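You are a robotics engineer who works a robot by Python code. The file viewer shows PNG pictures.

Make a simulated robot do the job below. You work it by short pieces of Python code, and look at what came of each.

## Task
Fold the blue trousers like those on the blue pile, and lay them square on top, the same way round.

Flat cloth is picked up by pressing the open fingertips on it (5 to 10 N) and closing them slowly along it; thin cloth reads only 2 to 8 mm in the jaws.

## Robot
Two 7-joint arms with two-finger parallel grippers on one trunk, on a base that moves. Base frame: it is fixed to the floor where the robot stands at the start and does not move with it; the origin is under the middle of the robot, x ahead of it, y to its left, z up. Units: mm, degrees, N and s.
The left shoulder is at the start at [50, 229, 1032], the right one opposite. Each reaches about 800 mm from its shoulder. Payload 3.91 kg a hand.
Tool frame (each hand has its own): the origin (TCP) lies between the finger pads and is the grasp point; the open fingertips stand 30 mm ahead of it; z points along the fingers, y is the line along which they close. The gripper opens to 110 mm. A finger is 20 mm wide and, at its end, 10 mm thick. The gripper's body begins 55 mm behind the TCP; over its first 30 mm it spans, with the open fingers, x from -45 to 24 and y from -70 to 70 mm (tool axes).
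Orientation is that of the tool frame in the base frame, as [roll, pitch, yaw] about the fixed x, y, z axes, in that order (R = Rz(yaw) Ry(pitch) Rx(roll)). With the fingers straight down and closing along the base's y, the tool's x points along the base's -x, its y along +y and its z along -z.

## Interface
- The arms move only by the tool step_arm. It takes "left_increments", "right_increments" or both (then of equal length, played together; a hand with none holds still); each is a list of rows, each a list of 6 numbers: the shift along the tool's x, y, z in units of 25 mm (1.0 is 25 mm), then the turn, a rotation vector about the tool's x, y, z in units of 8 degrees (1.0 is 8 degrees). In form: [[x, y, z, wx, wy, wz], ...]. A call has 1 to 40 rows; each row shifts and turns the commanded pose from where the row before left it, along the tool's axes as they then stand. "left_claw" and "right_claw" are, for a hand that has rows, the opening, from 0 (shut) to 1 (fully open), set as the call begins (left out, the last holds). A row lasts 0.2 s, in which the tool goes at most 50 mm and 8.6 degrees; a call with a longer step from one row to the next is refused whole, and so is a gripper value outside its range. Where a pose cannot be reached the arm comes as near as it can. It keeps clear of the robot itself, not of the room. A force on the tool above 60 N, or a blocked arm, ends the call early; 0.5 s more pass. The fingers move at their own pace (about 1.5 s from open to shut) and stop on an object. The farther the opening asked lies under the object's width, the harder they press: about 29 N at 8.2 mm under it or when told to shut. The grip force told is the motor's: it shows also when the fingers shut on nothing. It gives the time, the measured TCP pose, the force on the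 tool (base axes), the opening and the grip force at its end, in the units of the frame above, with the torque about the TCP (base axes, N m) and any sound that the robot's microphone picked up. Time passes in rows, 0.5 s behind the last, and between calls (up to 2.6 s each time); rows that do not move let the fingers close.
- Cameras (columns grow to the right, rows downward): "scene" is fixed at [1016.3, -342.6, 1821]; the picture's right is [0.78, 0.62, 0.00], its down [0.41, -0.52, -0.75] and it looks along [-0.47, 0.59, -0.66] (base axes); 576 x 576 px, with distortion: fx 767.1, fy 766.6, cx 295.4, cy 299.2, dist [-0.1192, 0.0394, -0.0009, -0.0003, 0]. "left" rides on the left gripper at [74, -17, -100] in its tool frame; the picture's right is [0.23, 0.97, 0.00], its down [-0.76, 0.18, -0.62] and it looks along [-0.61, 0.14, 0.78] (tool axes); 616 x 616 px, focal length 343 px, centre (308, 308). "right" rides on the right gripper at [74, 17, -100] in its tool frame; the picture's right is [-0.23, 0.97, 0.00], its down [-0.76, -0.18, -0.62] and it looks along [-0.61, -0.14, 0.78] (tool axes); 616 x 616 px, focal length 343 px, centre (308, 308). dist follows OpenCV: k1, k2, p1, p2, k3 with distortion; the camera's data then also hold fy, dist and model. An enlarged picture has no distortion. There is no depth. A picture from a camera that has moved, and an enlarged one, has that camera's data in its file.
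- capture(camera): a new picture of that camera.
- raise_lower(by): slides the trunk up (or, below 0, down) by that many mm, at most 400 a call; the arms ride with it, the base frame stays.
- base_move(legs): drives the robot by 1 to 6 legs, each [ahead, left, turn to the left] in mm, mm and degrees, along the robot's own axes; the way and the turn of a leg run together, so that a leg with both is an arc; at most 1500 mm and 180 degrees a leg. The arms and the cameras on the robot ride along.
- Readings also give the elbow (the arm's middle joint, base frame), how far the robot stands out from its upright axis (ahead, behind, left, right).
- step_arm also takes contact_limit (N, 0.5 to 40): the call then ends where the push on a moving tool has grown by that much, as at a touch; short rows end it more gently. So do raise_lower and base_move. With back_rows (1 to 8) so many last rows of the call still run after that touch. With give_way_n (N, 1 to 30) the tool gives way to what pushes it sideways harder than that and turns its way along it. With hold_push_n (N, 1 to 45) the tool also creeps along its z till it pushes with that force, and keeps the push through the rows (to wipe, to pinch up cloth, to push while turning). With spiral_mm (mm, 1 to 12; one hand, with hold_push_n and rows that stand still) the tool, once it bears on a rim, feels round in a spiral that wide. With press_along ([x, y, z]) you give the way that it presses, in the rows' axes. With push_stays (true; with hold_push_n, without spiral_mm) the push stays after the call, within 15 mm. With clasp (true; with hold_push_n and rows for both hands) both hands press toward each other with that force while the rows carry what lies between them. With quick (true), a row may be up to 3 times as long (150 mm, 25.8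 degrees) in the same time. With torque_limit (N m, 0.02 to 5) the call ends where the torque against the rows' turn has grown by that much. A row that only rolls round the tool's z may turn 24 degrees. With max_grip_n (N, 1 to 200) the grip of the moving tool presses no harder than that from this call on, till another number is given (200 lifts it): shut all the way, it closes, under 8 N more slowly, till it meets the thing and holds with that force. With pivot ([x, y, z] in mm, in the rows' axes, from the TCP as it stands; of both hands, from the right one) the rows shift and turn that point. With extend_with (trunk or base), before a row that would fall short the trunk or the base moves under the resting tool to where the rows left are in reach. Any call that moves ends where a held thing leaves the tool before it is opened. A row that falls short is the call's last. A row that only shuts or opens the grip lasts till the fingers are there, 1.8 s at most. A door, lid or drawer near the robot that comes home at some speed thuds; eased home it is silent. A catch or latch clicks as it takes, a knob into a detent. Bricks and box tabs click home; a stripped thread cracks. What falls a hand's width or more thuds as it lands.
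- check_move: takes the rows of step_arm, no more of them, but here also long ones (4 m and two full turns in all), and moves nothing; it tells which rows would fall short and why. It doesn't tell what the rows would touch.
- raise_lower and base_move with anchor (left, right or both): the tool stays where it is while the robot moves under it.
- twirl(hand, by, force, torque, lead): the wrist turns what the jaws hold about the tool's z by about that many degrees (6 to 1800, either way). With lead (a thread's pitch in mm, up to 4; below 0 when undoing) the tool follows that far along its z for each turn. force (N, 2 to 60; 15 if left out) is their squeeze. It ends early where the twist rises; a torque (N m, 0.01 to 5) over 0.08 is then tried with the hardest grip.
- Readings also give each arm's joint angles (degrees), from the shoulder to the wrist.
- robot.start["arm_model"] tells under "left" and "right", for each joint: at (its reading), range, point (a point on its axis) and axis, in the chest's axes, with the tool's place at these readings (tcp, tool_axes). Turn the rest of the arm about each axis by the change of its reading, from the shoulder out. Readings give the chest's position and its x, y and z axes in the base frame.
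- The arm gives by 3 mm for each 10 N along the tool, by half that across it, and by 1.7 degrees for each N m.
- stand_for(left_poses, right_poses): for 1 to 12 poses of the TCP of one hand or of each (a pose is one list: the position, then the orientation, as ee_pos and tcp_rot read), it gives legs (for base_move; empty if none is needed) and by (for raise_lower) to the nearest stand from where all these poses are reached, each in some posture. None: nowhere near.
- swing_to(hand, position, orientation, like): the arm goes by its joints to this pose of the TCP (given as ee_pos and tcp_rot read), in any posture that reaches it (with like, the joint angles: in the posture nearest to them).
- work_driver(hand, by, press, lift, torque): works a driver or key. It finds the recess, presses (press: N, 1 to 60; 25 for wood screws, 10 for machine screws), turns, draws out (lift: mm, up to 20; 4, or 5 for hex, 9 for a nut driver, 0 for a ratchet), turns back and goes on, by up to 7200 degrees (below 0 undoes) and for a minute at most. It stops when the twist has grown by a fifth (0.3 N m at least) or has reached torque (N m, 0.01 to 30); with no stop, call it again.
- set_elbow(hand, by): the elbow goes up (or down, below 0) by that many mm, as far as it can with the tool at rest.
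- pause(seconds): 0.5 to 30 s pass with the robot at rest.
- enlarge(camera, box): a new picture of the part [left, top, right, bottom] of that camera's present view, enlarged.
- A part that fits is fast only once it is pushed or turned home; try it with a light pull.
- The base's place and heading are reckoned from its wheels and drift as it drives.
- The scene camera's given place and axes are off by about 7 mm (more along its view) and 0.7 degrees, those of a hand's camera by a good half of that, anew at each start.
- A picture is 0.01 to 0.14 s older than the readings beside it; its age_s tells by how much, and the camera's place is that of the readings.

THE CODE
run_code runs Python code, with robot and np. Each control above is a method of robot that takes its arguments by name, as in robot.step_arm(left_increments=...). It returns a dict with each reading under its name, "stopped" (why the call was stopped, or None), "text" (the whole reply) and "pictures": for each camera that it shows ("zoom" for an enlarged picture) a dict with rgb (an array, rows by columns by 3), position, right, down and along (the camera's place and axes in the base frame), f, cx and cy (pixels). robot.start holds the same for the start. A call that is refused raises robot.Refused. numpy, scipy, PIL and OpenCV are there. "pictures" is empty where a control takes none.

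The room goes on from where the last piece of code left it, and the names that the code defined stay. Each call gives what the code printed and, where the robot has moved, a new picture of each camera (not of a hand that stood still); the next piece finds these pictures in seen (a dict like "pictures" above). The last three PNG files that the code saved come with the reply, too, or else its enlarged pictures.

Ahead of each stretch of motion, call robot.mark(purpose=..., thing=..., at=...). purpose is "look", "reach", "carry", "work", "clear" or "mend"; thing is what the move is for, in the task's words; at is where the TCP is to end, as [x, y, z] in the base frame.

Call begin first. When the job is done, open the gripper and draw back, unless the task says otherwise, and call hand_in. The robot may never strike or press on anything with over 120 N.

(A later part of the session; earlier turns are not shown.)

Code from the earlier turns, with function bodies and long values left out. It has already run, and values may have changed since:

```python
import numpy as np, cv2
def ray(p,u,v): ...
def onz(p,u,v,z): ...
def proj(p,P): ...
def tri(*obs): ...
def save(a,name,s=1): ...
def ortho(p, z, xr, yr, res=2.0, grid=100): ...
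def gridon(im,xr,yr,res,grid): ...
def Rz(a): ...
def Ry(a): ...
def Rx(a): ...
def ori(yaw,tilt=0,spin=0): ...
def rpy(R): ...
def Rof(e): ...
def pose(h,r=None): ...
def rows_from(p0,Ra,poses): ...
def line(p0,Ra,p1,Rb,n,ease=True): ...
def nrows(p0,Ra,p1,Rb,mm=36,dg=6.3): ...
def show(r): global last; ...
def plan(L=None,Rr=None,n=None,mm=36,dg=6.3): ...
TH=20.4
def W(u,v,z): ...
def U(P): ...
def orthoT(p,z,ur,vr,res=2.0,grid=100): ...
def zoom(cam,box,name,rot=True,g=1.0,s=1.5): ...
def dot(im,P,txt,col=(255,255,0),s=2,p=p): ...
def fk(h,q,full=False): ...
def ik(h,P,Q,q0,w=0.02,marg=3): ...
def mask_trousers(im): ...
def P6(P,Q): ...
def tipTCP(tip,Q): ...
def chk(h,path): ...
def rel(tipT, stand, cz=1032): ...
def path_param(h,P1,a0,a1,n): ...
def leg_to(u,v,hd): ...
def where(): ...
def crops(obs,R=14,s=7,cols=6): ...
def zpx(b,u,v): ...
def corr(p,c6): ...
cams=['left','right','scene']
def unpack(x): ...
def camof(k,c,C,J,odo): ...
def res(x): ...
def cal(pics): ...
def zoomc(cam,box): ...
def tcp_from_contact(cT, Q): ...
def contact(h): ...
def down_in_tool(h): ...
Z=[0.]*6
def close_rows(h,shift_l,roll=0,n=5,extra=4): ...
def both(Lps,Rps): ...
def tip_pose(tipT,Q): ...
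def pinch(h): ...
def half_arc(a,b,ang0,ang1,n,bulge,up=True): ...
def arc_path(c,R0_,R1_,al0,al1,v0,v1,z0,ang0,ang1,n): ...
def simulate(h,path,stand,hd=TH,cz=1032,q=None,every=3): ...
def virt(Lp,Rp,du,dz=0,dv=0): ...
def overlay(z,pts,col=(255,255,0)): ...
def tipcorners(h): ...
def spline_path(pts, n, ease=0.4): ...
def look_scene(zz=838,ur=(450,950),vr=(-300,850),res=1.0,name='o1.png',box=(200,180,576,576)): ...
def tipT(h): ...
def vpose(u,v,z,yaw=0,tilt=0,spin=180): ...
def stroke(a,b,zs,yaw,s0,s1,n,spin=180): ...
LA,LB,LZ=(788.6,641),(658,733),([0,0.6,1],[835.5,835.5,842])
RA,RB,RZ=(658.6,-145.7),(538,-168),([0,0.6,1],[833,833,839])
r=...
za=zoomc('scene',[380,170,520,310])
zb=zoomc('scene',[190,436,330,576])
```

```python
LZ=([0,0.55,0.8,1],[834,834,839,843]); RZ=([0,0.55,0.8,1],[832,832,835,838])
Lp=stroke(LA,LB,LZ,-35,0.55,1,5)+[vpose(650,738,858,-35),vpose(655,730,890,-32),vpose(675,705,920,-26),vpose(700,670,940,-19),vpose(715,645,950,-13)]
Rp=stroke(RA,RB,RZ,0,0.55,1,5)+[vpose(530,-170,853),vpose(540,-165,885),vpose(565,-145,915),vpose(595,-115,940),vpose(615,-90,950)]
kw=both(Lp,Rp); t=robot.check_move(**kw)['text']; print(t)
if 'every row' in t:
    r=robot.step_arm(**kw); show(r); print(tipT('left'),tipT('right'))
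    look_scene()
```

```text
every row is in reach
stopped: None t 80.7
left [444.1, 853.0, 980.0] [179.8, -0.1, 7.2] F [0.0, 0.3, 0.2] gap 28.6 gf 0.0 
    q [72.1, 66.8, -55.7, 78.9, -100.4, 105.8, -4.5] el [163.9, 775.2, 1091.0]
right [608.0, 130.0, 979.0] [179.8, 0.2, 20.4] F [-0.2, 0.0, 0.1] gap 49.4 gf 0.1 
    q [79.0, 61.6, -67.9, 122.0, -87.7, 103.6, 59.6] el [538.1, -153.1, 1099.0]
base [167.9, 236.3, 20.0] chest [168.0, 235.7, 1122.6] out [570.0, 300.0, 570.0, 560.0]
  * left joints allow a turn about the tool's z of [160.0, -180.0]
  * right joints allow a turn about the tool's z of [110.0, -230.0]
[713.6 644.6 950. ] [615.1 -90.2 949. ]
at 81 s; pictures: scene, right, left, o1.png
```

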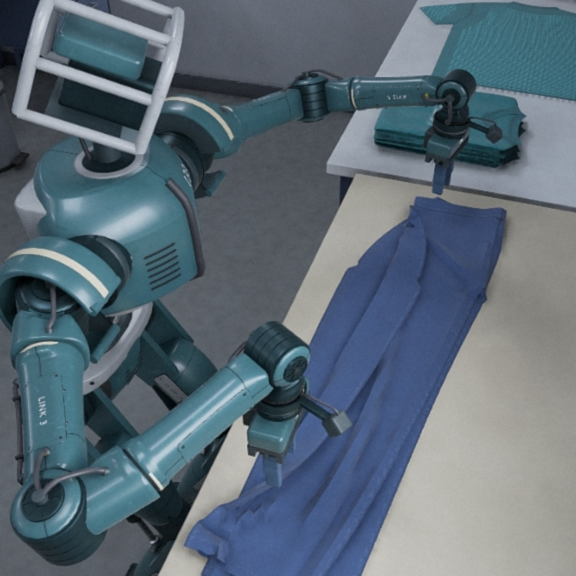

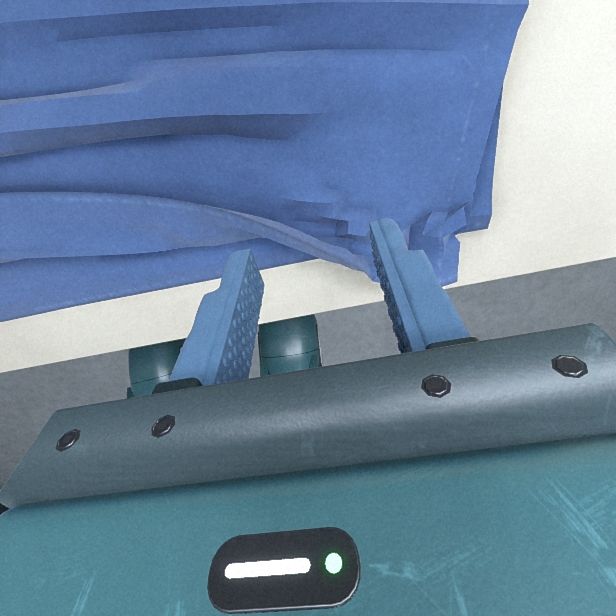

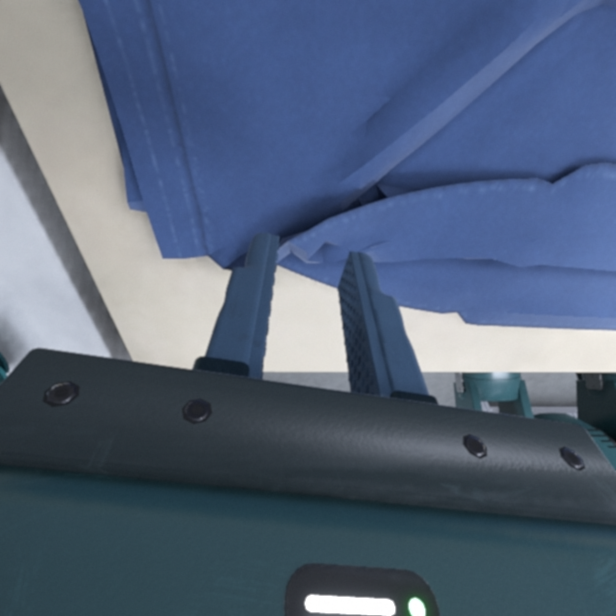

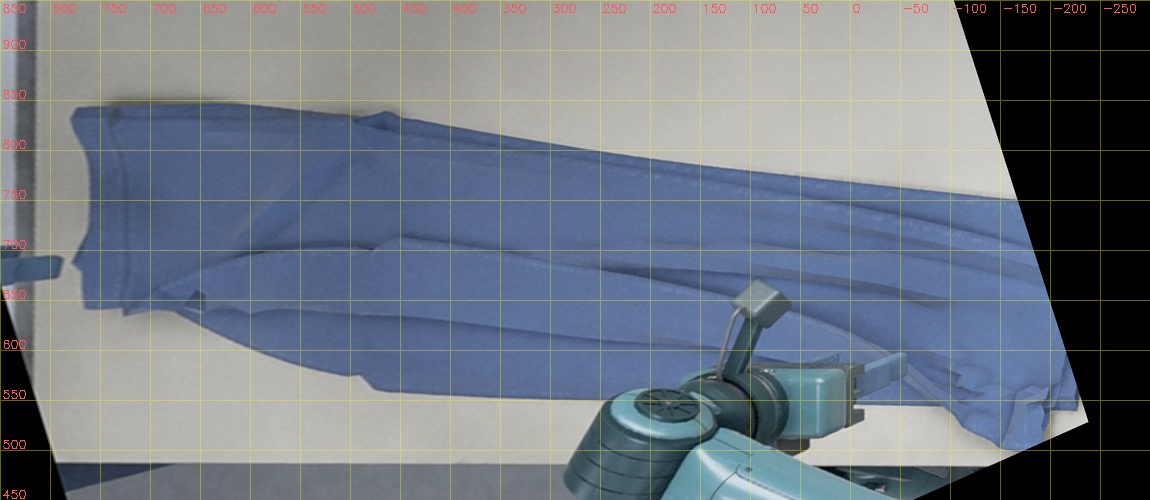

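```python
kw=plan(vpose(742,515,858,0),vpose(693,166,858,-13),n=8)
t=robot.check_move(**kw)['text']; print(t)
robot.mark(purpose='mend',thing='turned-back outer edge of the top leg',at=[float(x) for x in vpose(560,185,850)[0]])
r=robot.step_arm(**kw,left_claw=1,right_claw=1); show(r); print(tipT('left'),tipT('right'))
S15=cal({c:robot.capture(camera=c)['pictures'][c] for c in cams})
a=orthoT(S15['left'],836,(550,850),(380,660),0.5,50); b=orthoT(S15['right'],832,(550,850),(20,300),0.5,50)
save(255*(np.hstack([a,b])/255)**0.75,'o1.png')
```

```text
every row is in reach
stopped: None t 82.8
left [516.6, 741.3, 887.9] [-179.9, 0.0, 20.5] F [0.0, 0.0, -0.4] gap 110.0 gf 0.0 
    q [64.3, 54.8, -61.0, 86.5, -105.1, 96.4, 27.4] el [217.9, 757.9, 1050.1]
right [591.9, 397.3, 888.9] [-179.7, 0.1, 7.2] F [-0.3, -0.2, 0.0] gap 109.9 gf 0.1 
    q [75.2, 12.4, -79.4, 87.5, -104.8, 96.2, 86.1] el [590.1, 97.1, 1050.2]
base [167.9, 236.3, 20.0] chest [167.9, 235.4, 1124.9] out [600.0, 300.0, 540.0, 340.0]
  * left joints allow a turn about the tool's z of [200.0, -150.0]
  * right joints allow a turn about the tool's z of [90.0, -260.0]
[742.6 514.8 857.9] [693.2 166.2 858.9]
at 83 s; pictures: scene, right, left, o1.png
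```

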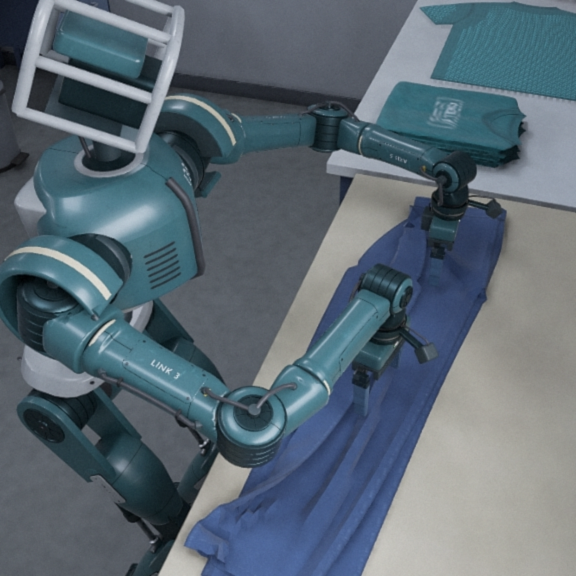

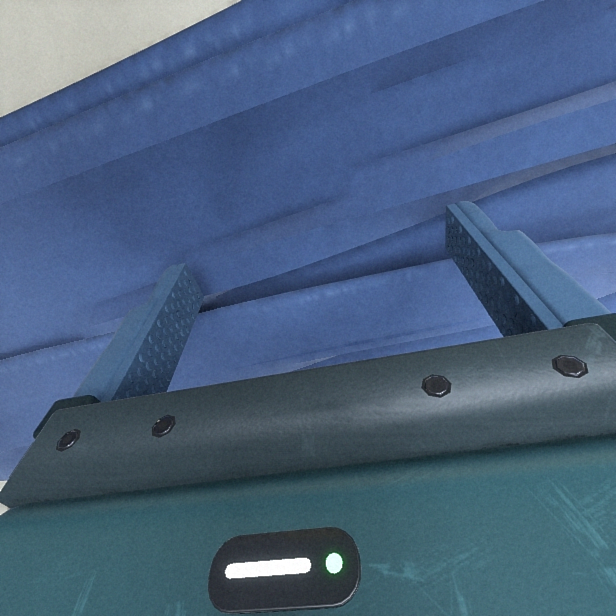

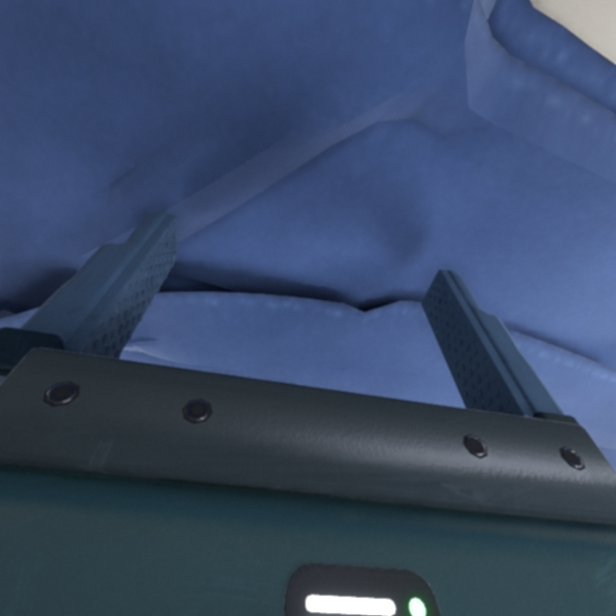

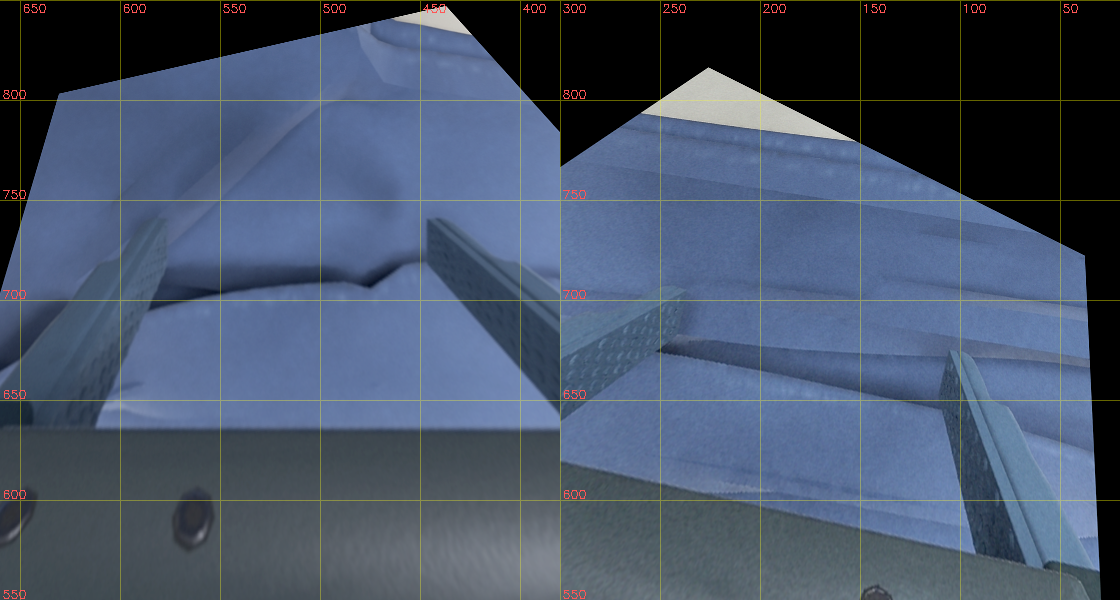

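```python
LA,LB,LZ=(740,515),(588,515),([0,0.55,0.8,1],[836,836,841,847])
RA,RB,RZ=(690,166),(552,185),([0,0.55,0.8,1],[835,834,838,844])
Lp=[vpose(742,515,846),vpose(*LA,836)]+stroke(LA,LB,LZ,0,0,1,10)+[vpose(578,515,862),vpose(582,515,890),vpose(600,512,920),vpose(630,505,945),vpose(660,500,955)]
Rp=[vpose(692,166,846,-13),vpose(*RA,835,-13)]+stroke(RA,RB,RZ,-13,0,1,10)+[vpose(543,186,859,-13),vpose(548,180,888,-11),vpose(570,160,918,-8),vpose(600,130,942,-4),vpose(630,100,955,0)]
kw=both(Lp,Rp); t=robot.check_move(**kw)['text']; print(t)
if 'every row' in t:
    r=robot.step_arm(**kw); show(r); print(tipT('left'),tipT('right'))
    look_scene()
```

```text
every row is in reach
stopped: None t 86.8
left [444.0, 698.8, 985.0] [-179.9, 0.1, 20.3] F [0.1, 0.1, -0.1] gap 110.0 gf 0.1 
    q [67.9, 65.6, -53.5, 108.5, -93.6, 108.2, 39.5] el [168.1, 774.1, 1082.9]
right [555.2, 313.2, 985.4] [179.7, -0.1, 20.5] F [-0.4, -0.2, -0.1] gap 109.9 gf 0.1 
    q [89.0, 27.0, -79.5, 110.0, -87.5, 100.0, 82.9] el [604.0, 22.0, 1124.1]
base [167.9, 236.3, 20.0] chest [167.6, 235.6, 1125.7] out [520.0, 300.0, 580.0, 410.0]
  * left joints allow a turn about the tool's z of [210.0, -130.0]
  * right joints allow a turn about the tool's z of [90.0, -250.0]
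[659.7 500.3 955. ] [629.6  99.9 955.4]
at 87 s; pictures: scene, right, left, o1.png
```

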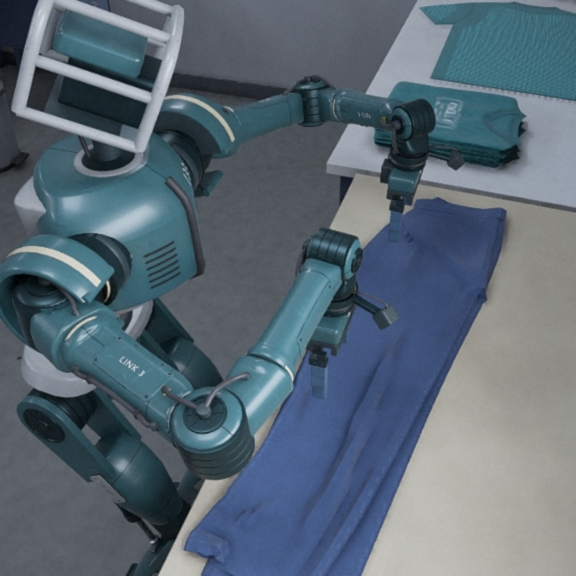

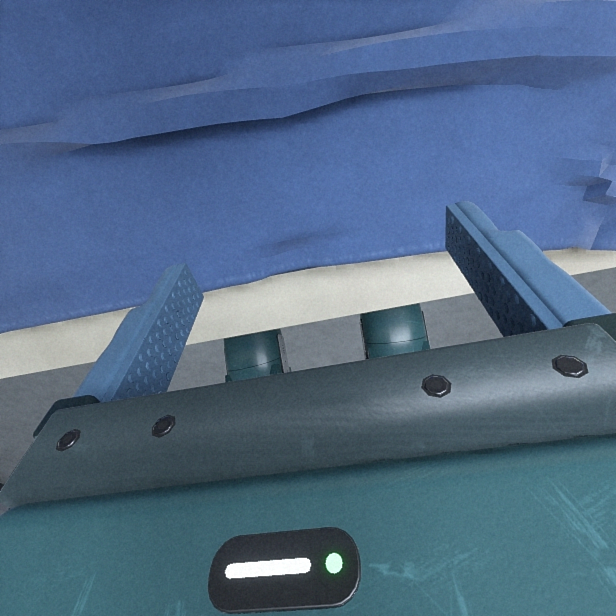

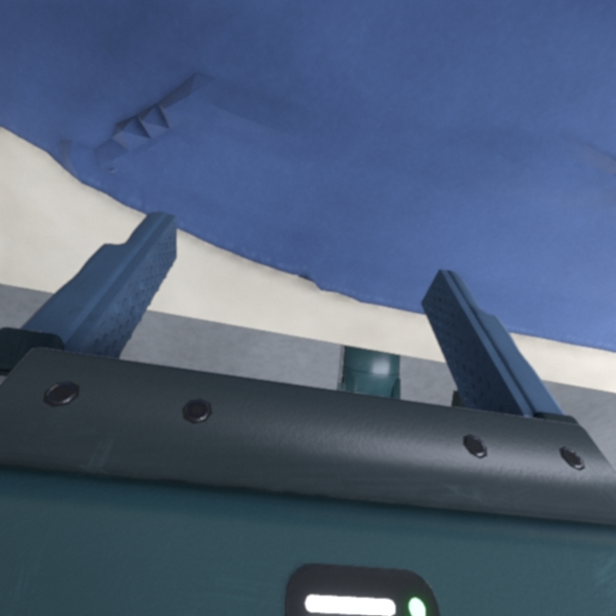

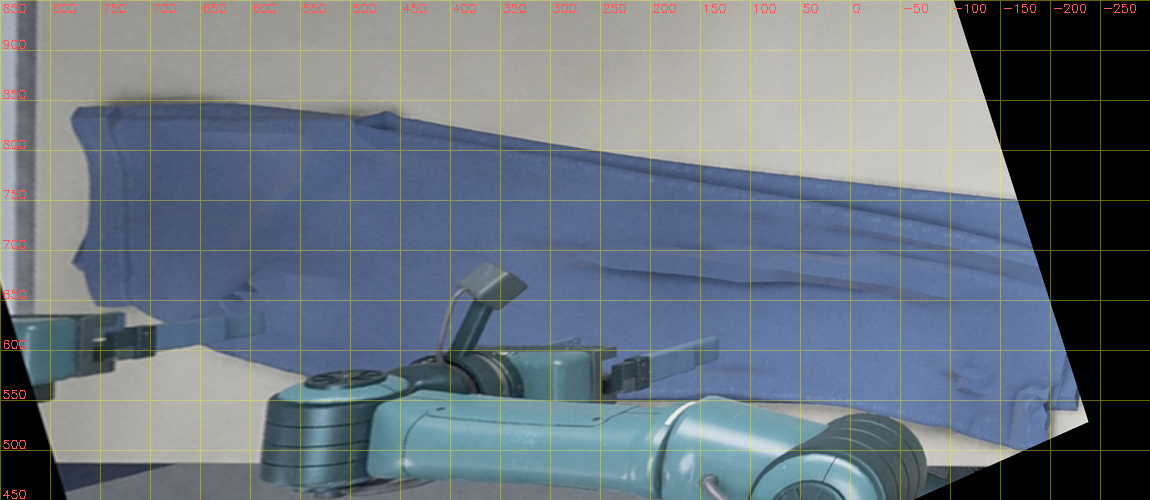

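```python
robot.mark(purpose='reach',thing='hems of the blue trousers',at=[float(x) for x in vpose(660,-150,835)[0]])
r=robot.base_move(legs=[leg_to(250,-75,TH)]); show(r); where()
S16=cal({c:robot.capture(camera=c)['pictures'][c] for c in cams})
b=orthoT(S16['right'],832,(450,850),(-450,50),0.6,50)
save(255*(b/255)**0.75,'o1.png')
look_scene(name='o2.png')
```

```text
stopped: None t 89.5
left [529.7, 487.7, 984.7] [-179.9, 0.0, 21.0] F [0.3, 0.5, -0.2] gap 110.0 gf 0.1 
    q [67.9, 65.6, -53.5, 108.5, -93.7, 108.2, 39.5] el [253.0, 559.1, 1083.0]
right [645.7, 102.8, 985.2] [179.6, -0.1, 21.1] F [-0.3, 0.1, -0.1] gap 109.9 gf 0.0 
    q [89.0, 27.0, -79.6, 110.0, -87.6, 100.0, 83.0] el [697.8, -187.9, 1124.1]
base [258.2, 19.4, 21.0] chest [258.9, 21.0, 1125.7] out [520.0, 300.0, 580.0, 410.0]
base T [248.8 -71.8] 0.6
left tcp T [666.5 272.5 984.7] tip T [666.5 272.5 954.7]
right tcp T [ 641.  -128.7  985.2] tip T [ 641.1 -128.9  955.2]
at 90 s; pictures: scene, right, left, o1.png, o2.png
```

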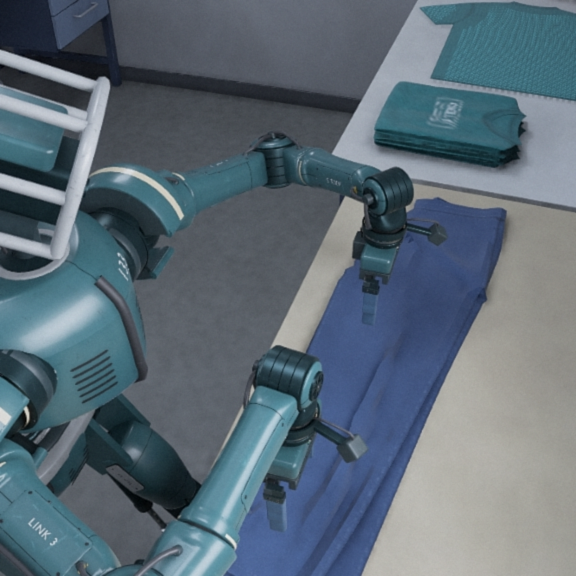

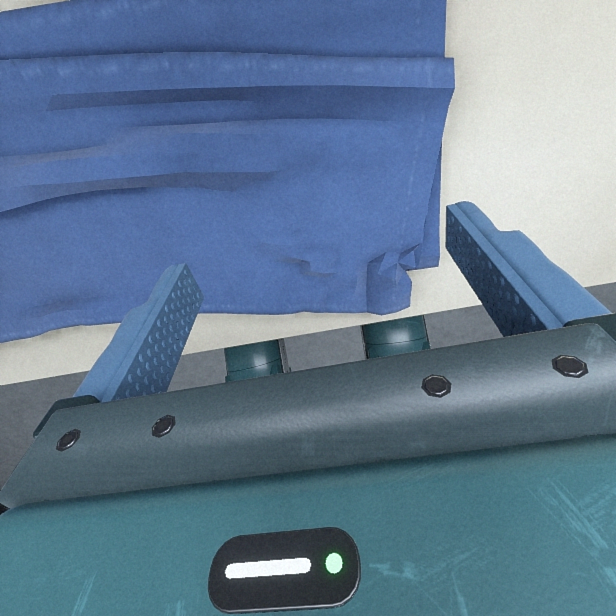

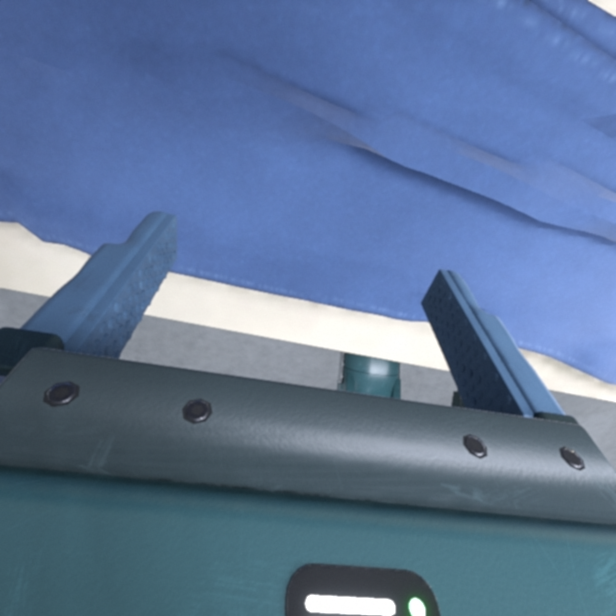

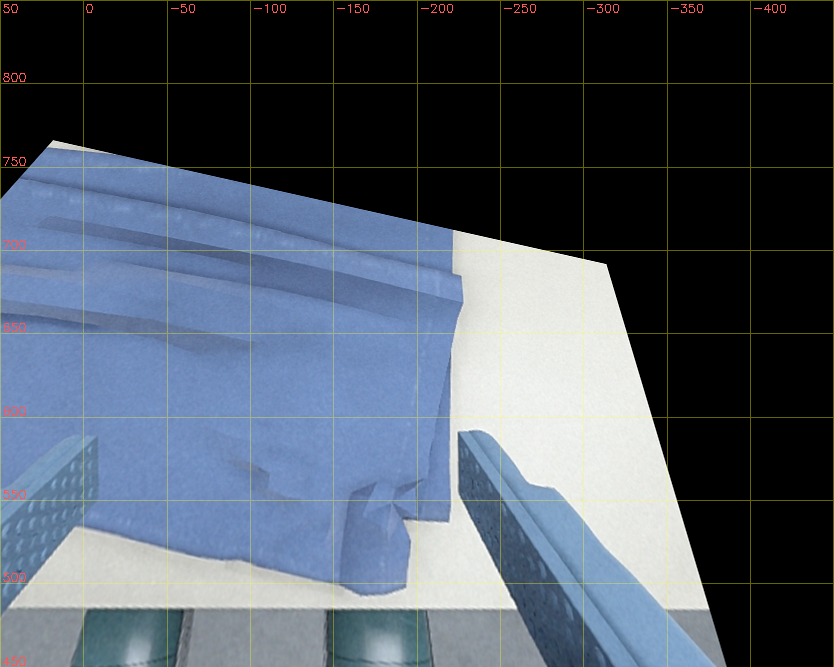

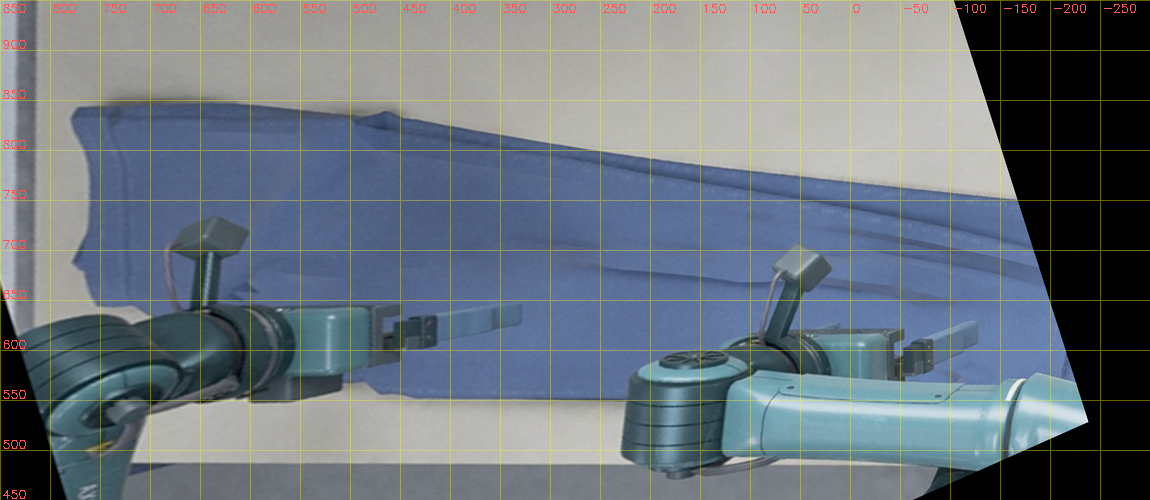

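```python
A,B=(657,-155),(716,-160)
Rp=line(*pose('right'),*vpose(*A,842,-12),5)+[vpose(*A,830,-12)]+stroke(A,B,([0,0.6,1],[829.5,829.5,831]),-12,0,1,6)
robot.mark(purpose='mend',thing='hem of the top leg (45 mm too near)',at=[float(x) for x in Rp[-1][0]])
r=robot.step_arm(right_increments=rows_from(*pose('right'),Rp),right_claw=0.64); show(r); print(tipT('right'))
look_scene(name='o2.png')
```

```text
stopped: None t 92.3
left [529.9, 487.1, 985.2] [-179.9, 0.0, 21.0] F [0.4, 0.5, -0.3] gap 110.0 gf 0.1 
    q [67.9, 65.6, -53.5, 108.5, -93.7, 108.2, 39.5] el [252.9, 557.9, 1083.1]
right [727.7, 99.0, 861.0] [-179.9, 0.0, 8.5] F [-0.6, -0.2, 0.3] gap 70.0 gf 0.0 
    q [77.4, 28.6, -86.8, 94.6, -101.2, 87.9, 78.4] el [692.1, -199.9, 1065.0]
base [258.3, 19.2, 21.0] chest [259.2, 20.6, 1125.6] out [560.0, 300.0, 580.0, 420.0]
  * right joints allow a turn about the tool's z of [90.0, -250.0]
[ 716.6 -160.8  831. ]
at 92 s; pictures: scene, right, o2.png
```

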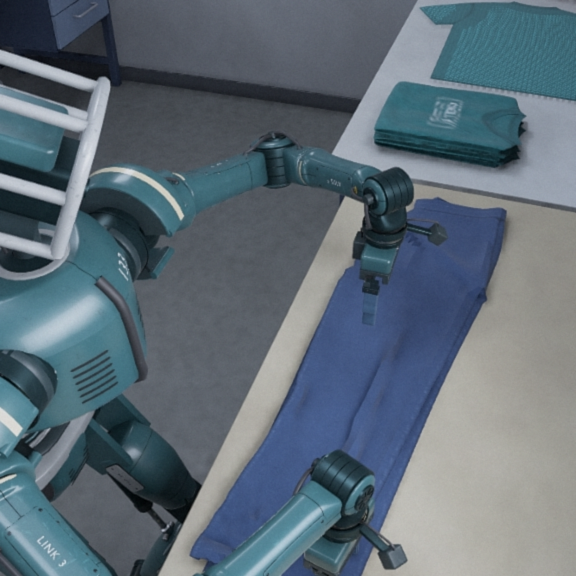

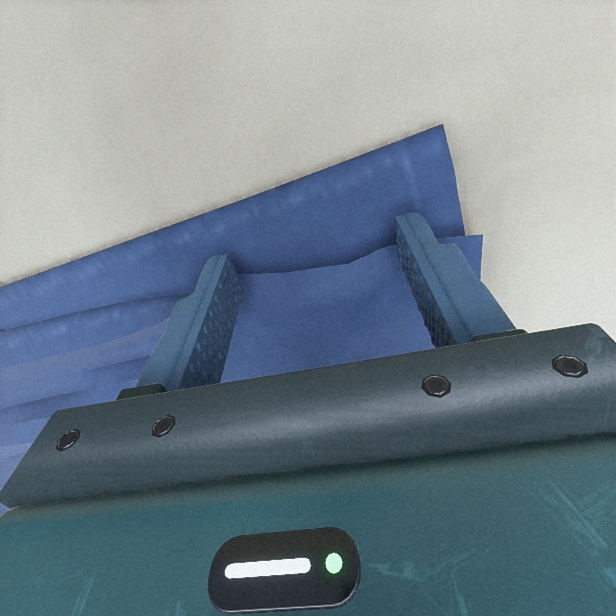

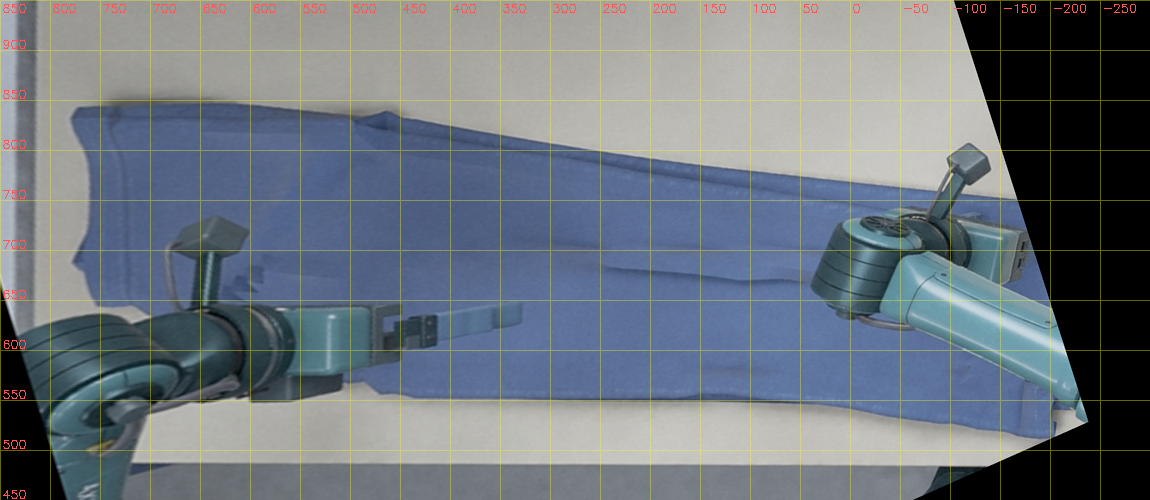

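```python
S17=cal(seen); print([U(onz(S17['right'],u,v,830)) for u,v in((443,124),(482,235),(300,270),(0,284))])
Rp=[vpose(716,-160,845,-12),vpose(695,-158,848,-12),vpose(680,-157,838,-12),vpose(680,-157,829,-12)]
r=robot.step_arm(right_increments=rows_from(*pose('right'),Rp)); show(r)
r=robot.step_arm(right_increments=[Z]*6,hold_push_n=2); show(r); print(tipT('right'))
```

```text
[array([ 743.2, -221.7,  830. ]), array([ 694.2, -228. ,  830. ]), array([ 711.2, -151.3,  830. ]), array([763.9, -21.7, 830. ])]
stopped: None t 94.1
left [529.8, 487.1, 985.2] [-179.9, 0.0, 21.0] F [0.4, 0.4, -0.3] gap 110.0 gf 0.0 
    q [67.9, 65.6, -53.5, 108.5, -93.7, 108.2, 39.5] el [252.9, 557.9, 1083.1]
right [691.3, 90.7, 859.9] [-179.9, -0.1, 8.4] F [-0.2, -0.4, 0.3] gap 70.0 gf 0.0 
    q [76.4, 30.5, -87.2, 103.1, -102.4, 88.5, 85.0] el [690.0, -210.0, 1061.0]
base [258.3, 19.2, 21.0] chest [259.1, 20.6, 1125.6] out [530.0, 300.0, 580.0, 430.0]
  * right joints allow a turn about the tool's z of [90.0, -250.0]
stopped: None t 95.8
left [529.8, 487.1, 985.2] [-179.9, 0.0, 21.0] F [0.3, 0.5, -0.3] gap 110.0 gf 0.2 
    q [67.9, 65.6, -53.5, 108.5, -93.7, 108.2, 39.5] el [252.9, 557.9, 1083.1]
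right [691.3, 90.7, 856.2] [-179.9, -0.1, 8.5] F [-0.1, -0.2, 1.7] gap 70.0 gf 0.0 
    q [76.1, 30.5, -87.4, 102.9, -102.8, 88.2, 84.9] el [689.1, -209.9, 1059.9]
base [258.3, 19.2, 21.0] chest [259.1, 20.5, 1125.6] out [530.0, 300.0, 580.0, 430.0]
  * right joints allow a turn about the tool's z of [90.0, -250.0]
[ 679.6 -155.9  826.2]
at 96 s; pictures: scene, right
```

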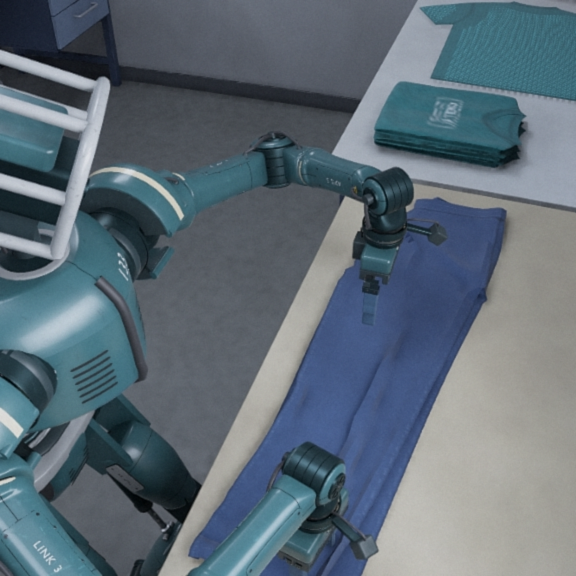

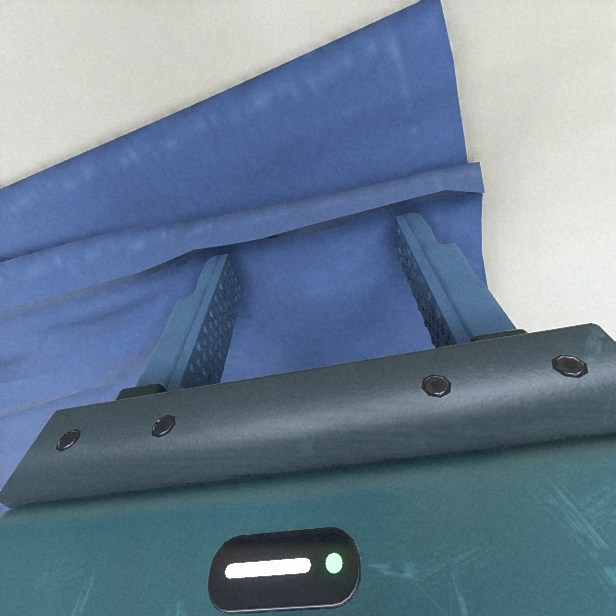

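```python
def shift_rows(h,dT,n):
    P,Q=pose(h); d=W(*dT)
    return rows_from(P,Q,[(P+d*i/n,Q) for i in range(1,n+1)])
r=robot.step_arm(right_increments=shift_rows('right',(22,0,0),3),hold_push_n=1.5); show(r); print(tipT('right'))
c=cal({'right':robot.capture(camera='right')['pictures']['right']})['right']
save(255*(orthoT(c,828,(600,800),(-260,-40),0.3,20)/255)**0.75,'o1.png')
```

```text
stopped: None t 96.8
left [529.8, 487.1, 985.2] [-179.9, 0.0, 21.0] F [0.3, 0.5, -0.4] gap 110.0 gf 0.1 
    q [67.9, 65.6, -53.5, 108.5, -93.7, 108.2, 39.5] el [252.9, 557.9, 1083.1]
right [711.3, 98.2, 856.7] [-179.9, 0.1, 8.5] F [-1.1, 0.0, 1.0] gap 70.0 gf 0.0 
    q [76.5, 29.0, -87.0, 97.8, -102.1, 88.0, 81.1] el [690.0, -201.9, 1061.1]
base [258.3, 19.2, 21.0] chest [259.1, 20.6, 1125.6] out [550.0, 300.0, 580.0, 420.0]
  * right joints allow a turn about the tool's z of [90.0, -250.0]
[ 700.9 -155.8  826.7]
at 97 s; pictures: scene, right, o1.png
```

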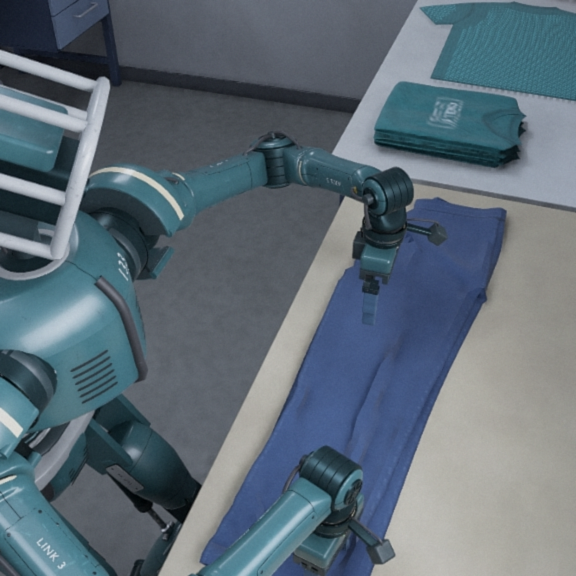

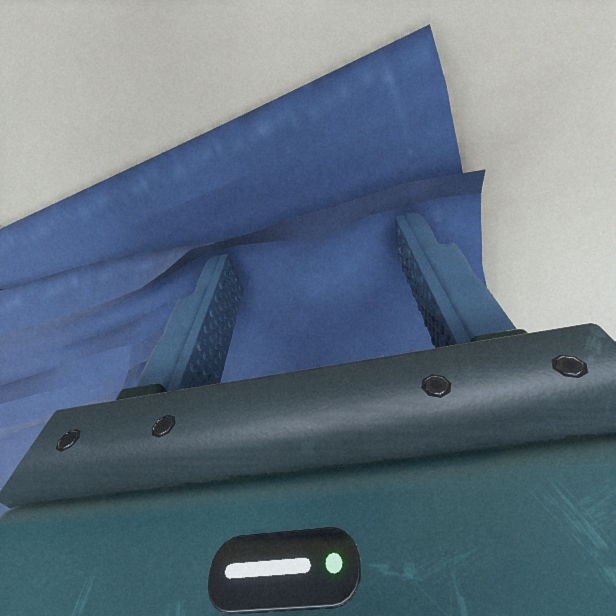

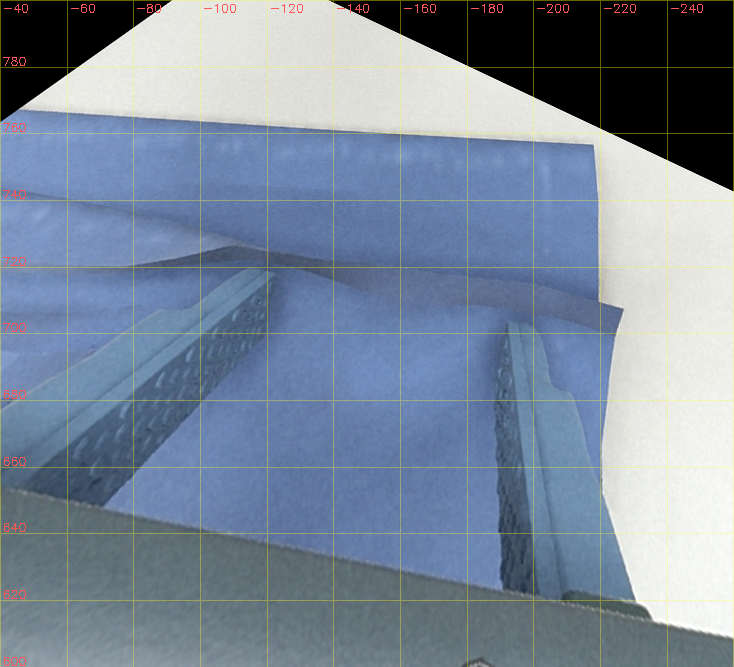

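```python
t0=tipT('right')
def tip_spline(pts,n,ease=0.4):
    from scipy.interpolate import PchipInterpolator
    A=np.array(pts,float); d=np.r_[0,np.cumsum(np.maximum(np.linalg.norm(np.diff(A[:,:3],axis=0),axis=1),3*np.abs(np.diff(A[:,3:],axis=0)).max(1))+1e-6)]
    f=PchipInterpolator(d/d[-1],A); out=[]
    for t in np.arange(1,n+1)/n:
        s=(1-ease)*t+ease*(3*t*t-2*t**3); a=f(s); out.append(vpose(*a))
    return out
Rp=[vpose(t0[0],t0[1],842,-12)]+tip_spline([(t0[0],t0[1],842,-12,0,180),(702,-165,875,15,0,180),(708,-190,875,65,0,180),(709,-195,856,82,0,180)],14,0.2)
kw=dict(right_increments=rows_from(*pose('right'),Rp)); t=robot.check_move(**kw)['text']; print(t)
robot.mark(purpose='mend',thing='hem of the top leg (45 mm too near)',at=[float(x) for x in Rp[-1][0]])
r=robot.step_arm(**kw); show(r); print(tipT('right'))
c=cal({'right':robot.capture(camera='right')['pictures']['right']})['right']; S18=c
save(255*(orthoT(c,830,(600,800),(-300,-80),0.3,20)/255)**0.75,'o1.png')
```

```text
every row is in reach
stopped: None t 100.1
left [529.8, 487.1, 985.2] [-179.9, 0.0, 21.0] F [0.4, 0.2, 0.0] gap 110.0 gf 0.1 
    q [67.9, 65.6, -53.5, 108.5, -93.7, 108.2, 39.5] el [252.9, 557.9, 1083.1]
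right [732.8, 63.9, 885.2] [-180.0, 0.0, 102.5] F [-0.2, -0.1, 0.3] gap 70.0 gf 0.1 
    q [81.1, 35.2, -87.6, 99.9, -97.7, 88.6, -16.8] el [690.2, -232.9, 1086.0]
base [258.3, 19.2, 21.0] chest [259.1, 20.6, 1125.6] out [520.0, 300.0, 580.0, 450.0]
  * right joints allow a turn about the tool's z of [190.0, -150.0]
[ 709.1 -195.5  855.2]
at 100 s; pictures: scene, right, o1.png
```

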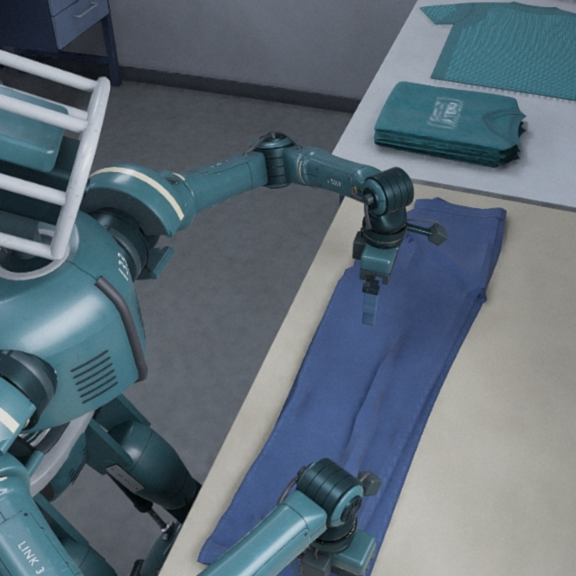

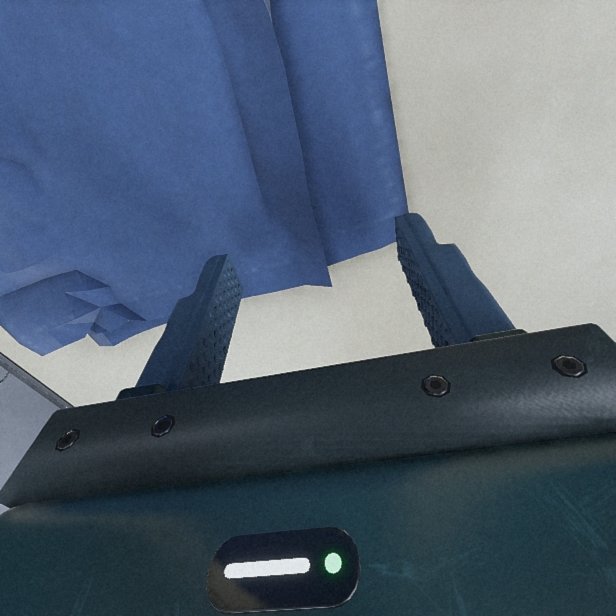

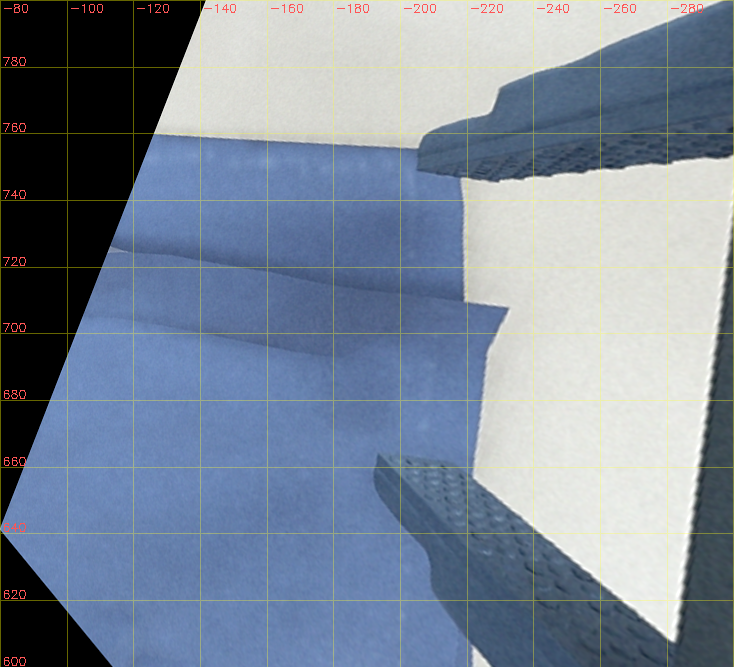

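```python
Rp=[vpose(706,-193,850,82),vpose(704,-192,843,82),vpose(704,-192,836,82),vpose(704,-192,830.5,82)]
r=robot.step_arm(right_increments=rows_from(*pose('right'),Rp),right_claw=0.37); show(r); print(tipT('right'))
r=robot.step_arm(right_increments=[Z],right_claw=0); show(r)
r=robot.step_arm(right_increments=rows_from(*pose('right'),[vpose(708,-191,838,83),vpose(720,-190,843,85),vpose(734,-188,843,87),vpose(748,-187,839,88)])); show(r); print(tipT('right'))
c=cal({'right':robot.capture(camera='right')['pictures']['right']})['right']
save(255*(orthoT(c,830,(600,800),(-300,-80),0.3,20)/255)**0.75,'o1.png')
```

```text
stopped: None t 101.3
left [529.9, 487.1, 985.2] [-179.9, 0.0, 21.0] F [0.5, 0.2, -0.3] gap 110.0 gf 0.0 
    q [67.9, 65.6, -53.5, 108.5, -93.7, 108.2, 39.5] el [252.9, 557.9, 1083.1]
right [727.1, 66.3, 860.4] [-180.0, 0.0, 102.4] F [-0.1, -0.1, 0.5] gap 40.9 gf 0.0 
    q [78.7, 34.6, -89.0, 99.8, -100.2, 86.3, -15.9] el [689.0, -230.9, 1074.0]
base [258.3, 19.2, 21.0] chest [259.2, 20.6, 1125.6] out [520.0, 300.0, 580.0, 450.0]
  * right joints allow a turn about the tool's z of [190.0, -150.0]
[ 704.6 -191.3  830.4]
stopped: None t 102.6
left [529.8, 487.1, 985.2] [-179.9, 0.0, 21.0] F [0.5, 0.2, 0.1] gap 110.0 gf 0.0 
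    q [67.9, 65.6, -53.5, 108.5, -93.7, 108.2, 39.5] el [252.9, 557.9, 1083.1]
right [727.0, 66.4, 860.4] [179.9, 0.0, 102.4] F [-0.2, 0.1, 0.4] gap 2.2 gf 29.2 
    q [78.7, 34.6, -89.0, 99.9, -100.2, 86.3, -15.9] el [689.0, -230.9, 1074.0]
base [258.3, 19.2, 21.0] chest [259.1, 20.6, 1125.6] out [520.0, 300.0, 580.0, 450.0]
  * right joints allow a turn about the tool's z of [190.0, -150.0]
stopped: None t 103.9
left [529.8, 487.0, 985.3] [-179.9, 0.0, 21.0] F [0.4, 0.2, -0.2] gap 110.0 gf 0.0 
    q [67.9, 65.6, -53.5, 108.5, -93.7, 108.2, 39.5] el [252.9, 557.9, 1083.1]
right [766.6, 85.1, 869.8] [-179.9, 0.0, 108.2] F [-0.9, 0.1, 0.2] gap 2.2 gf 29.6 
    q [80.3, 30.0, -88.1, 88.5, -98.3, 86.9, -28.6] el [693.1, -205.9, 1079.1]
base [258.3, 19.2, 21.0] chest [259.1, 20.5, 1125.6] out [560.0, 300.0, 580.0, 430.0]
  * right joints allow a turn about the tool's z of [200.0, -140.0]
[ 748.1 -187.5  839.8]
at 104 s; pictures: scene, right, o1.png
```

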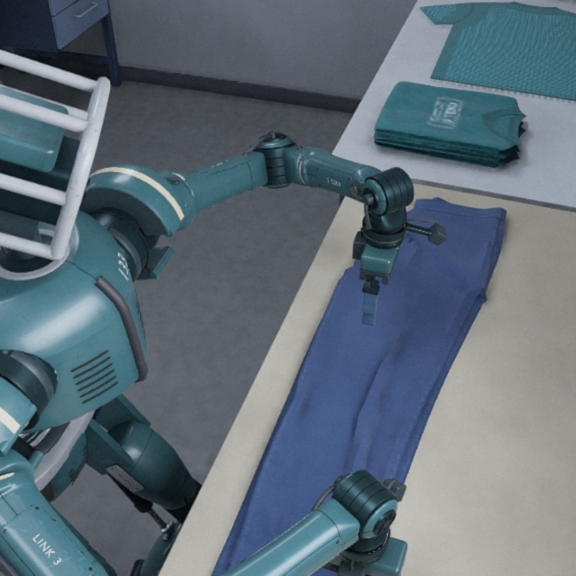

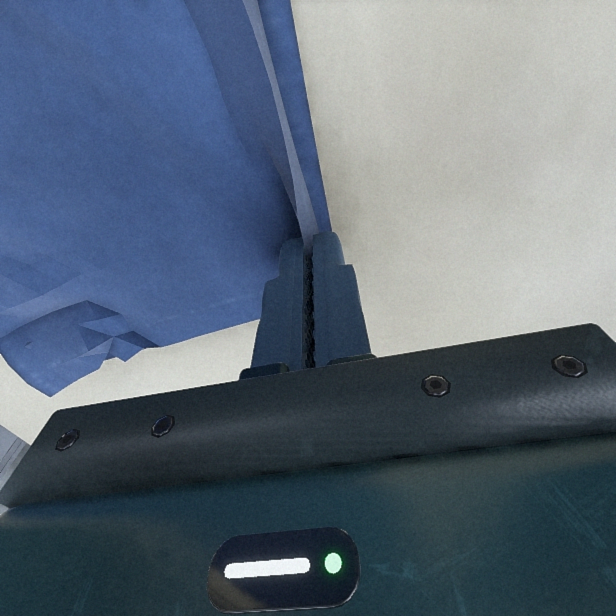

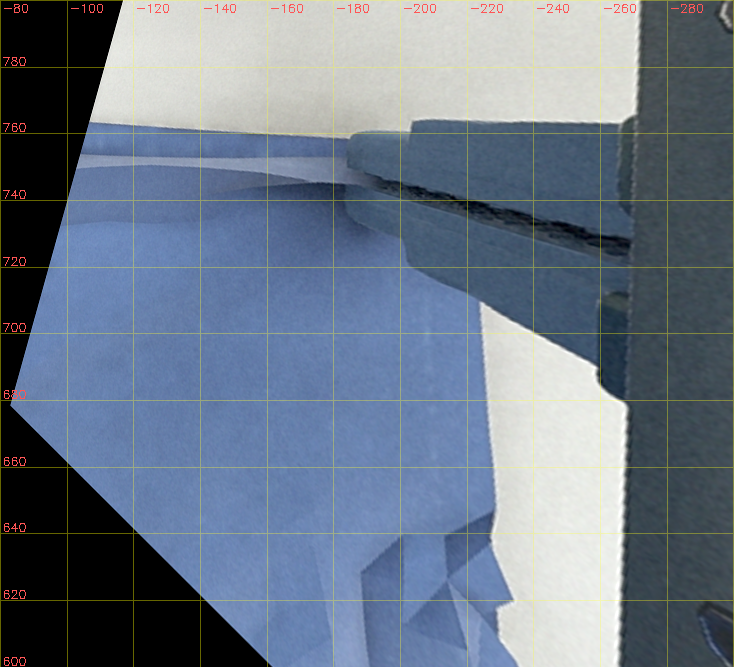

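```python
t0=tipT('right')
Rp=[vpose(752,-187.5,839,88),vpose(755,-187.5,845,88)]+tip_spline([(755,-187.5,845,88,0,180),(748,-200,866,89,-14,180),(725,-235,866,90,-40,180)],7,0.3)
kw=dict(right_increments=rows_from(*pose('right'),Rp)); t=robot.check_move(**kw)['text']; print(t)
robot.mark(purpose='look',thing='layer order of the blue pile',at=[float(x) for x in Rp[-1][0]])
r=robot.step_arm(**kw,right_claw=0.18); show(r); print(tipT('right'))
```

```text
every row is in reach
stopped: None t 106.1
left [529.7, 487.2, 984.8] [-179.9, 0.0, 21.0] F [0.4, 0.0, 0.2] gap 110.0 gf 0.1 
    q [68.0, 65.6, -53.5, 108.5, -93.6, 108.3, 39.5] el [253.0, 557.9, 1082.0]
right [754.0, 50.3, 888.2] [179.7, 40.0, 110.0] F [-0.6, 0.0, 0.1] gap 20.2 gf 0.0 
    q [96.8, 12.2, -116.4, 84.5, -93.8, 103.8, -19.1] el [689.8, -111.0, 1152.1]
base [258.3, 19.2, 21.0] chest [259.0, 20.5, 1124.8] out [530.0, 300.0, 580.0, 350.0]
  * right joints allow a turn about the tool's z of [190.0, -150.0]
[ 724.3 -235.   865.2]
at 106 s; pictures: scene, right
```

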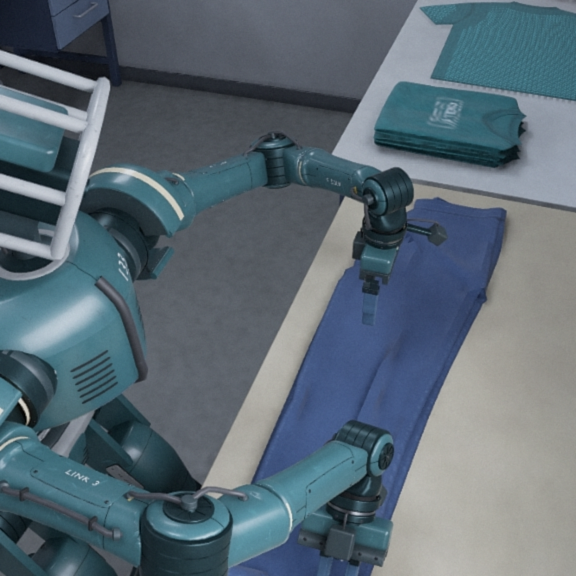

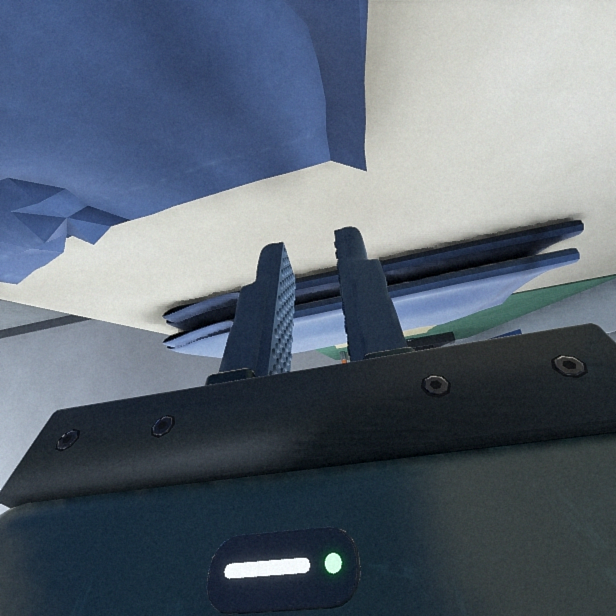

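```python
S19=cal(seen)
za=zoomc('right',[150,270,260,380]); save(np.rot90(255*(za['rgb']/255)**0.45,2),'a.png',1.6)
zb=zoomc('right',[390,160,600,370]); save(np.rot90(255*(zb['rgb']/255)**0.45,2),'b.png',1.6)
zc=zoomc('right',[480,195,590,305]); save(np.rot90(255*(zc['rgb']/255)**0.4,2),'c.png',1.6)
```

```text
at 106 s; pictures: a.png, b.png, c.png
```

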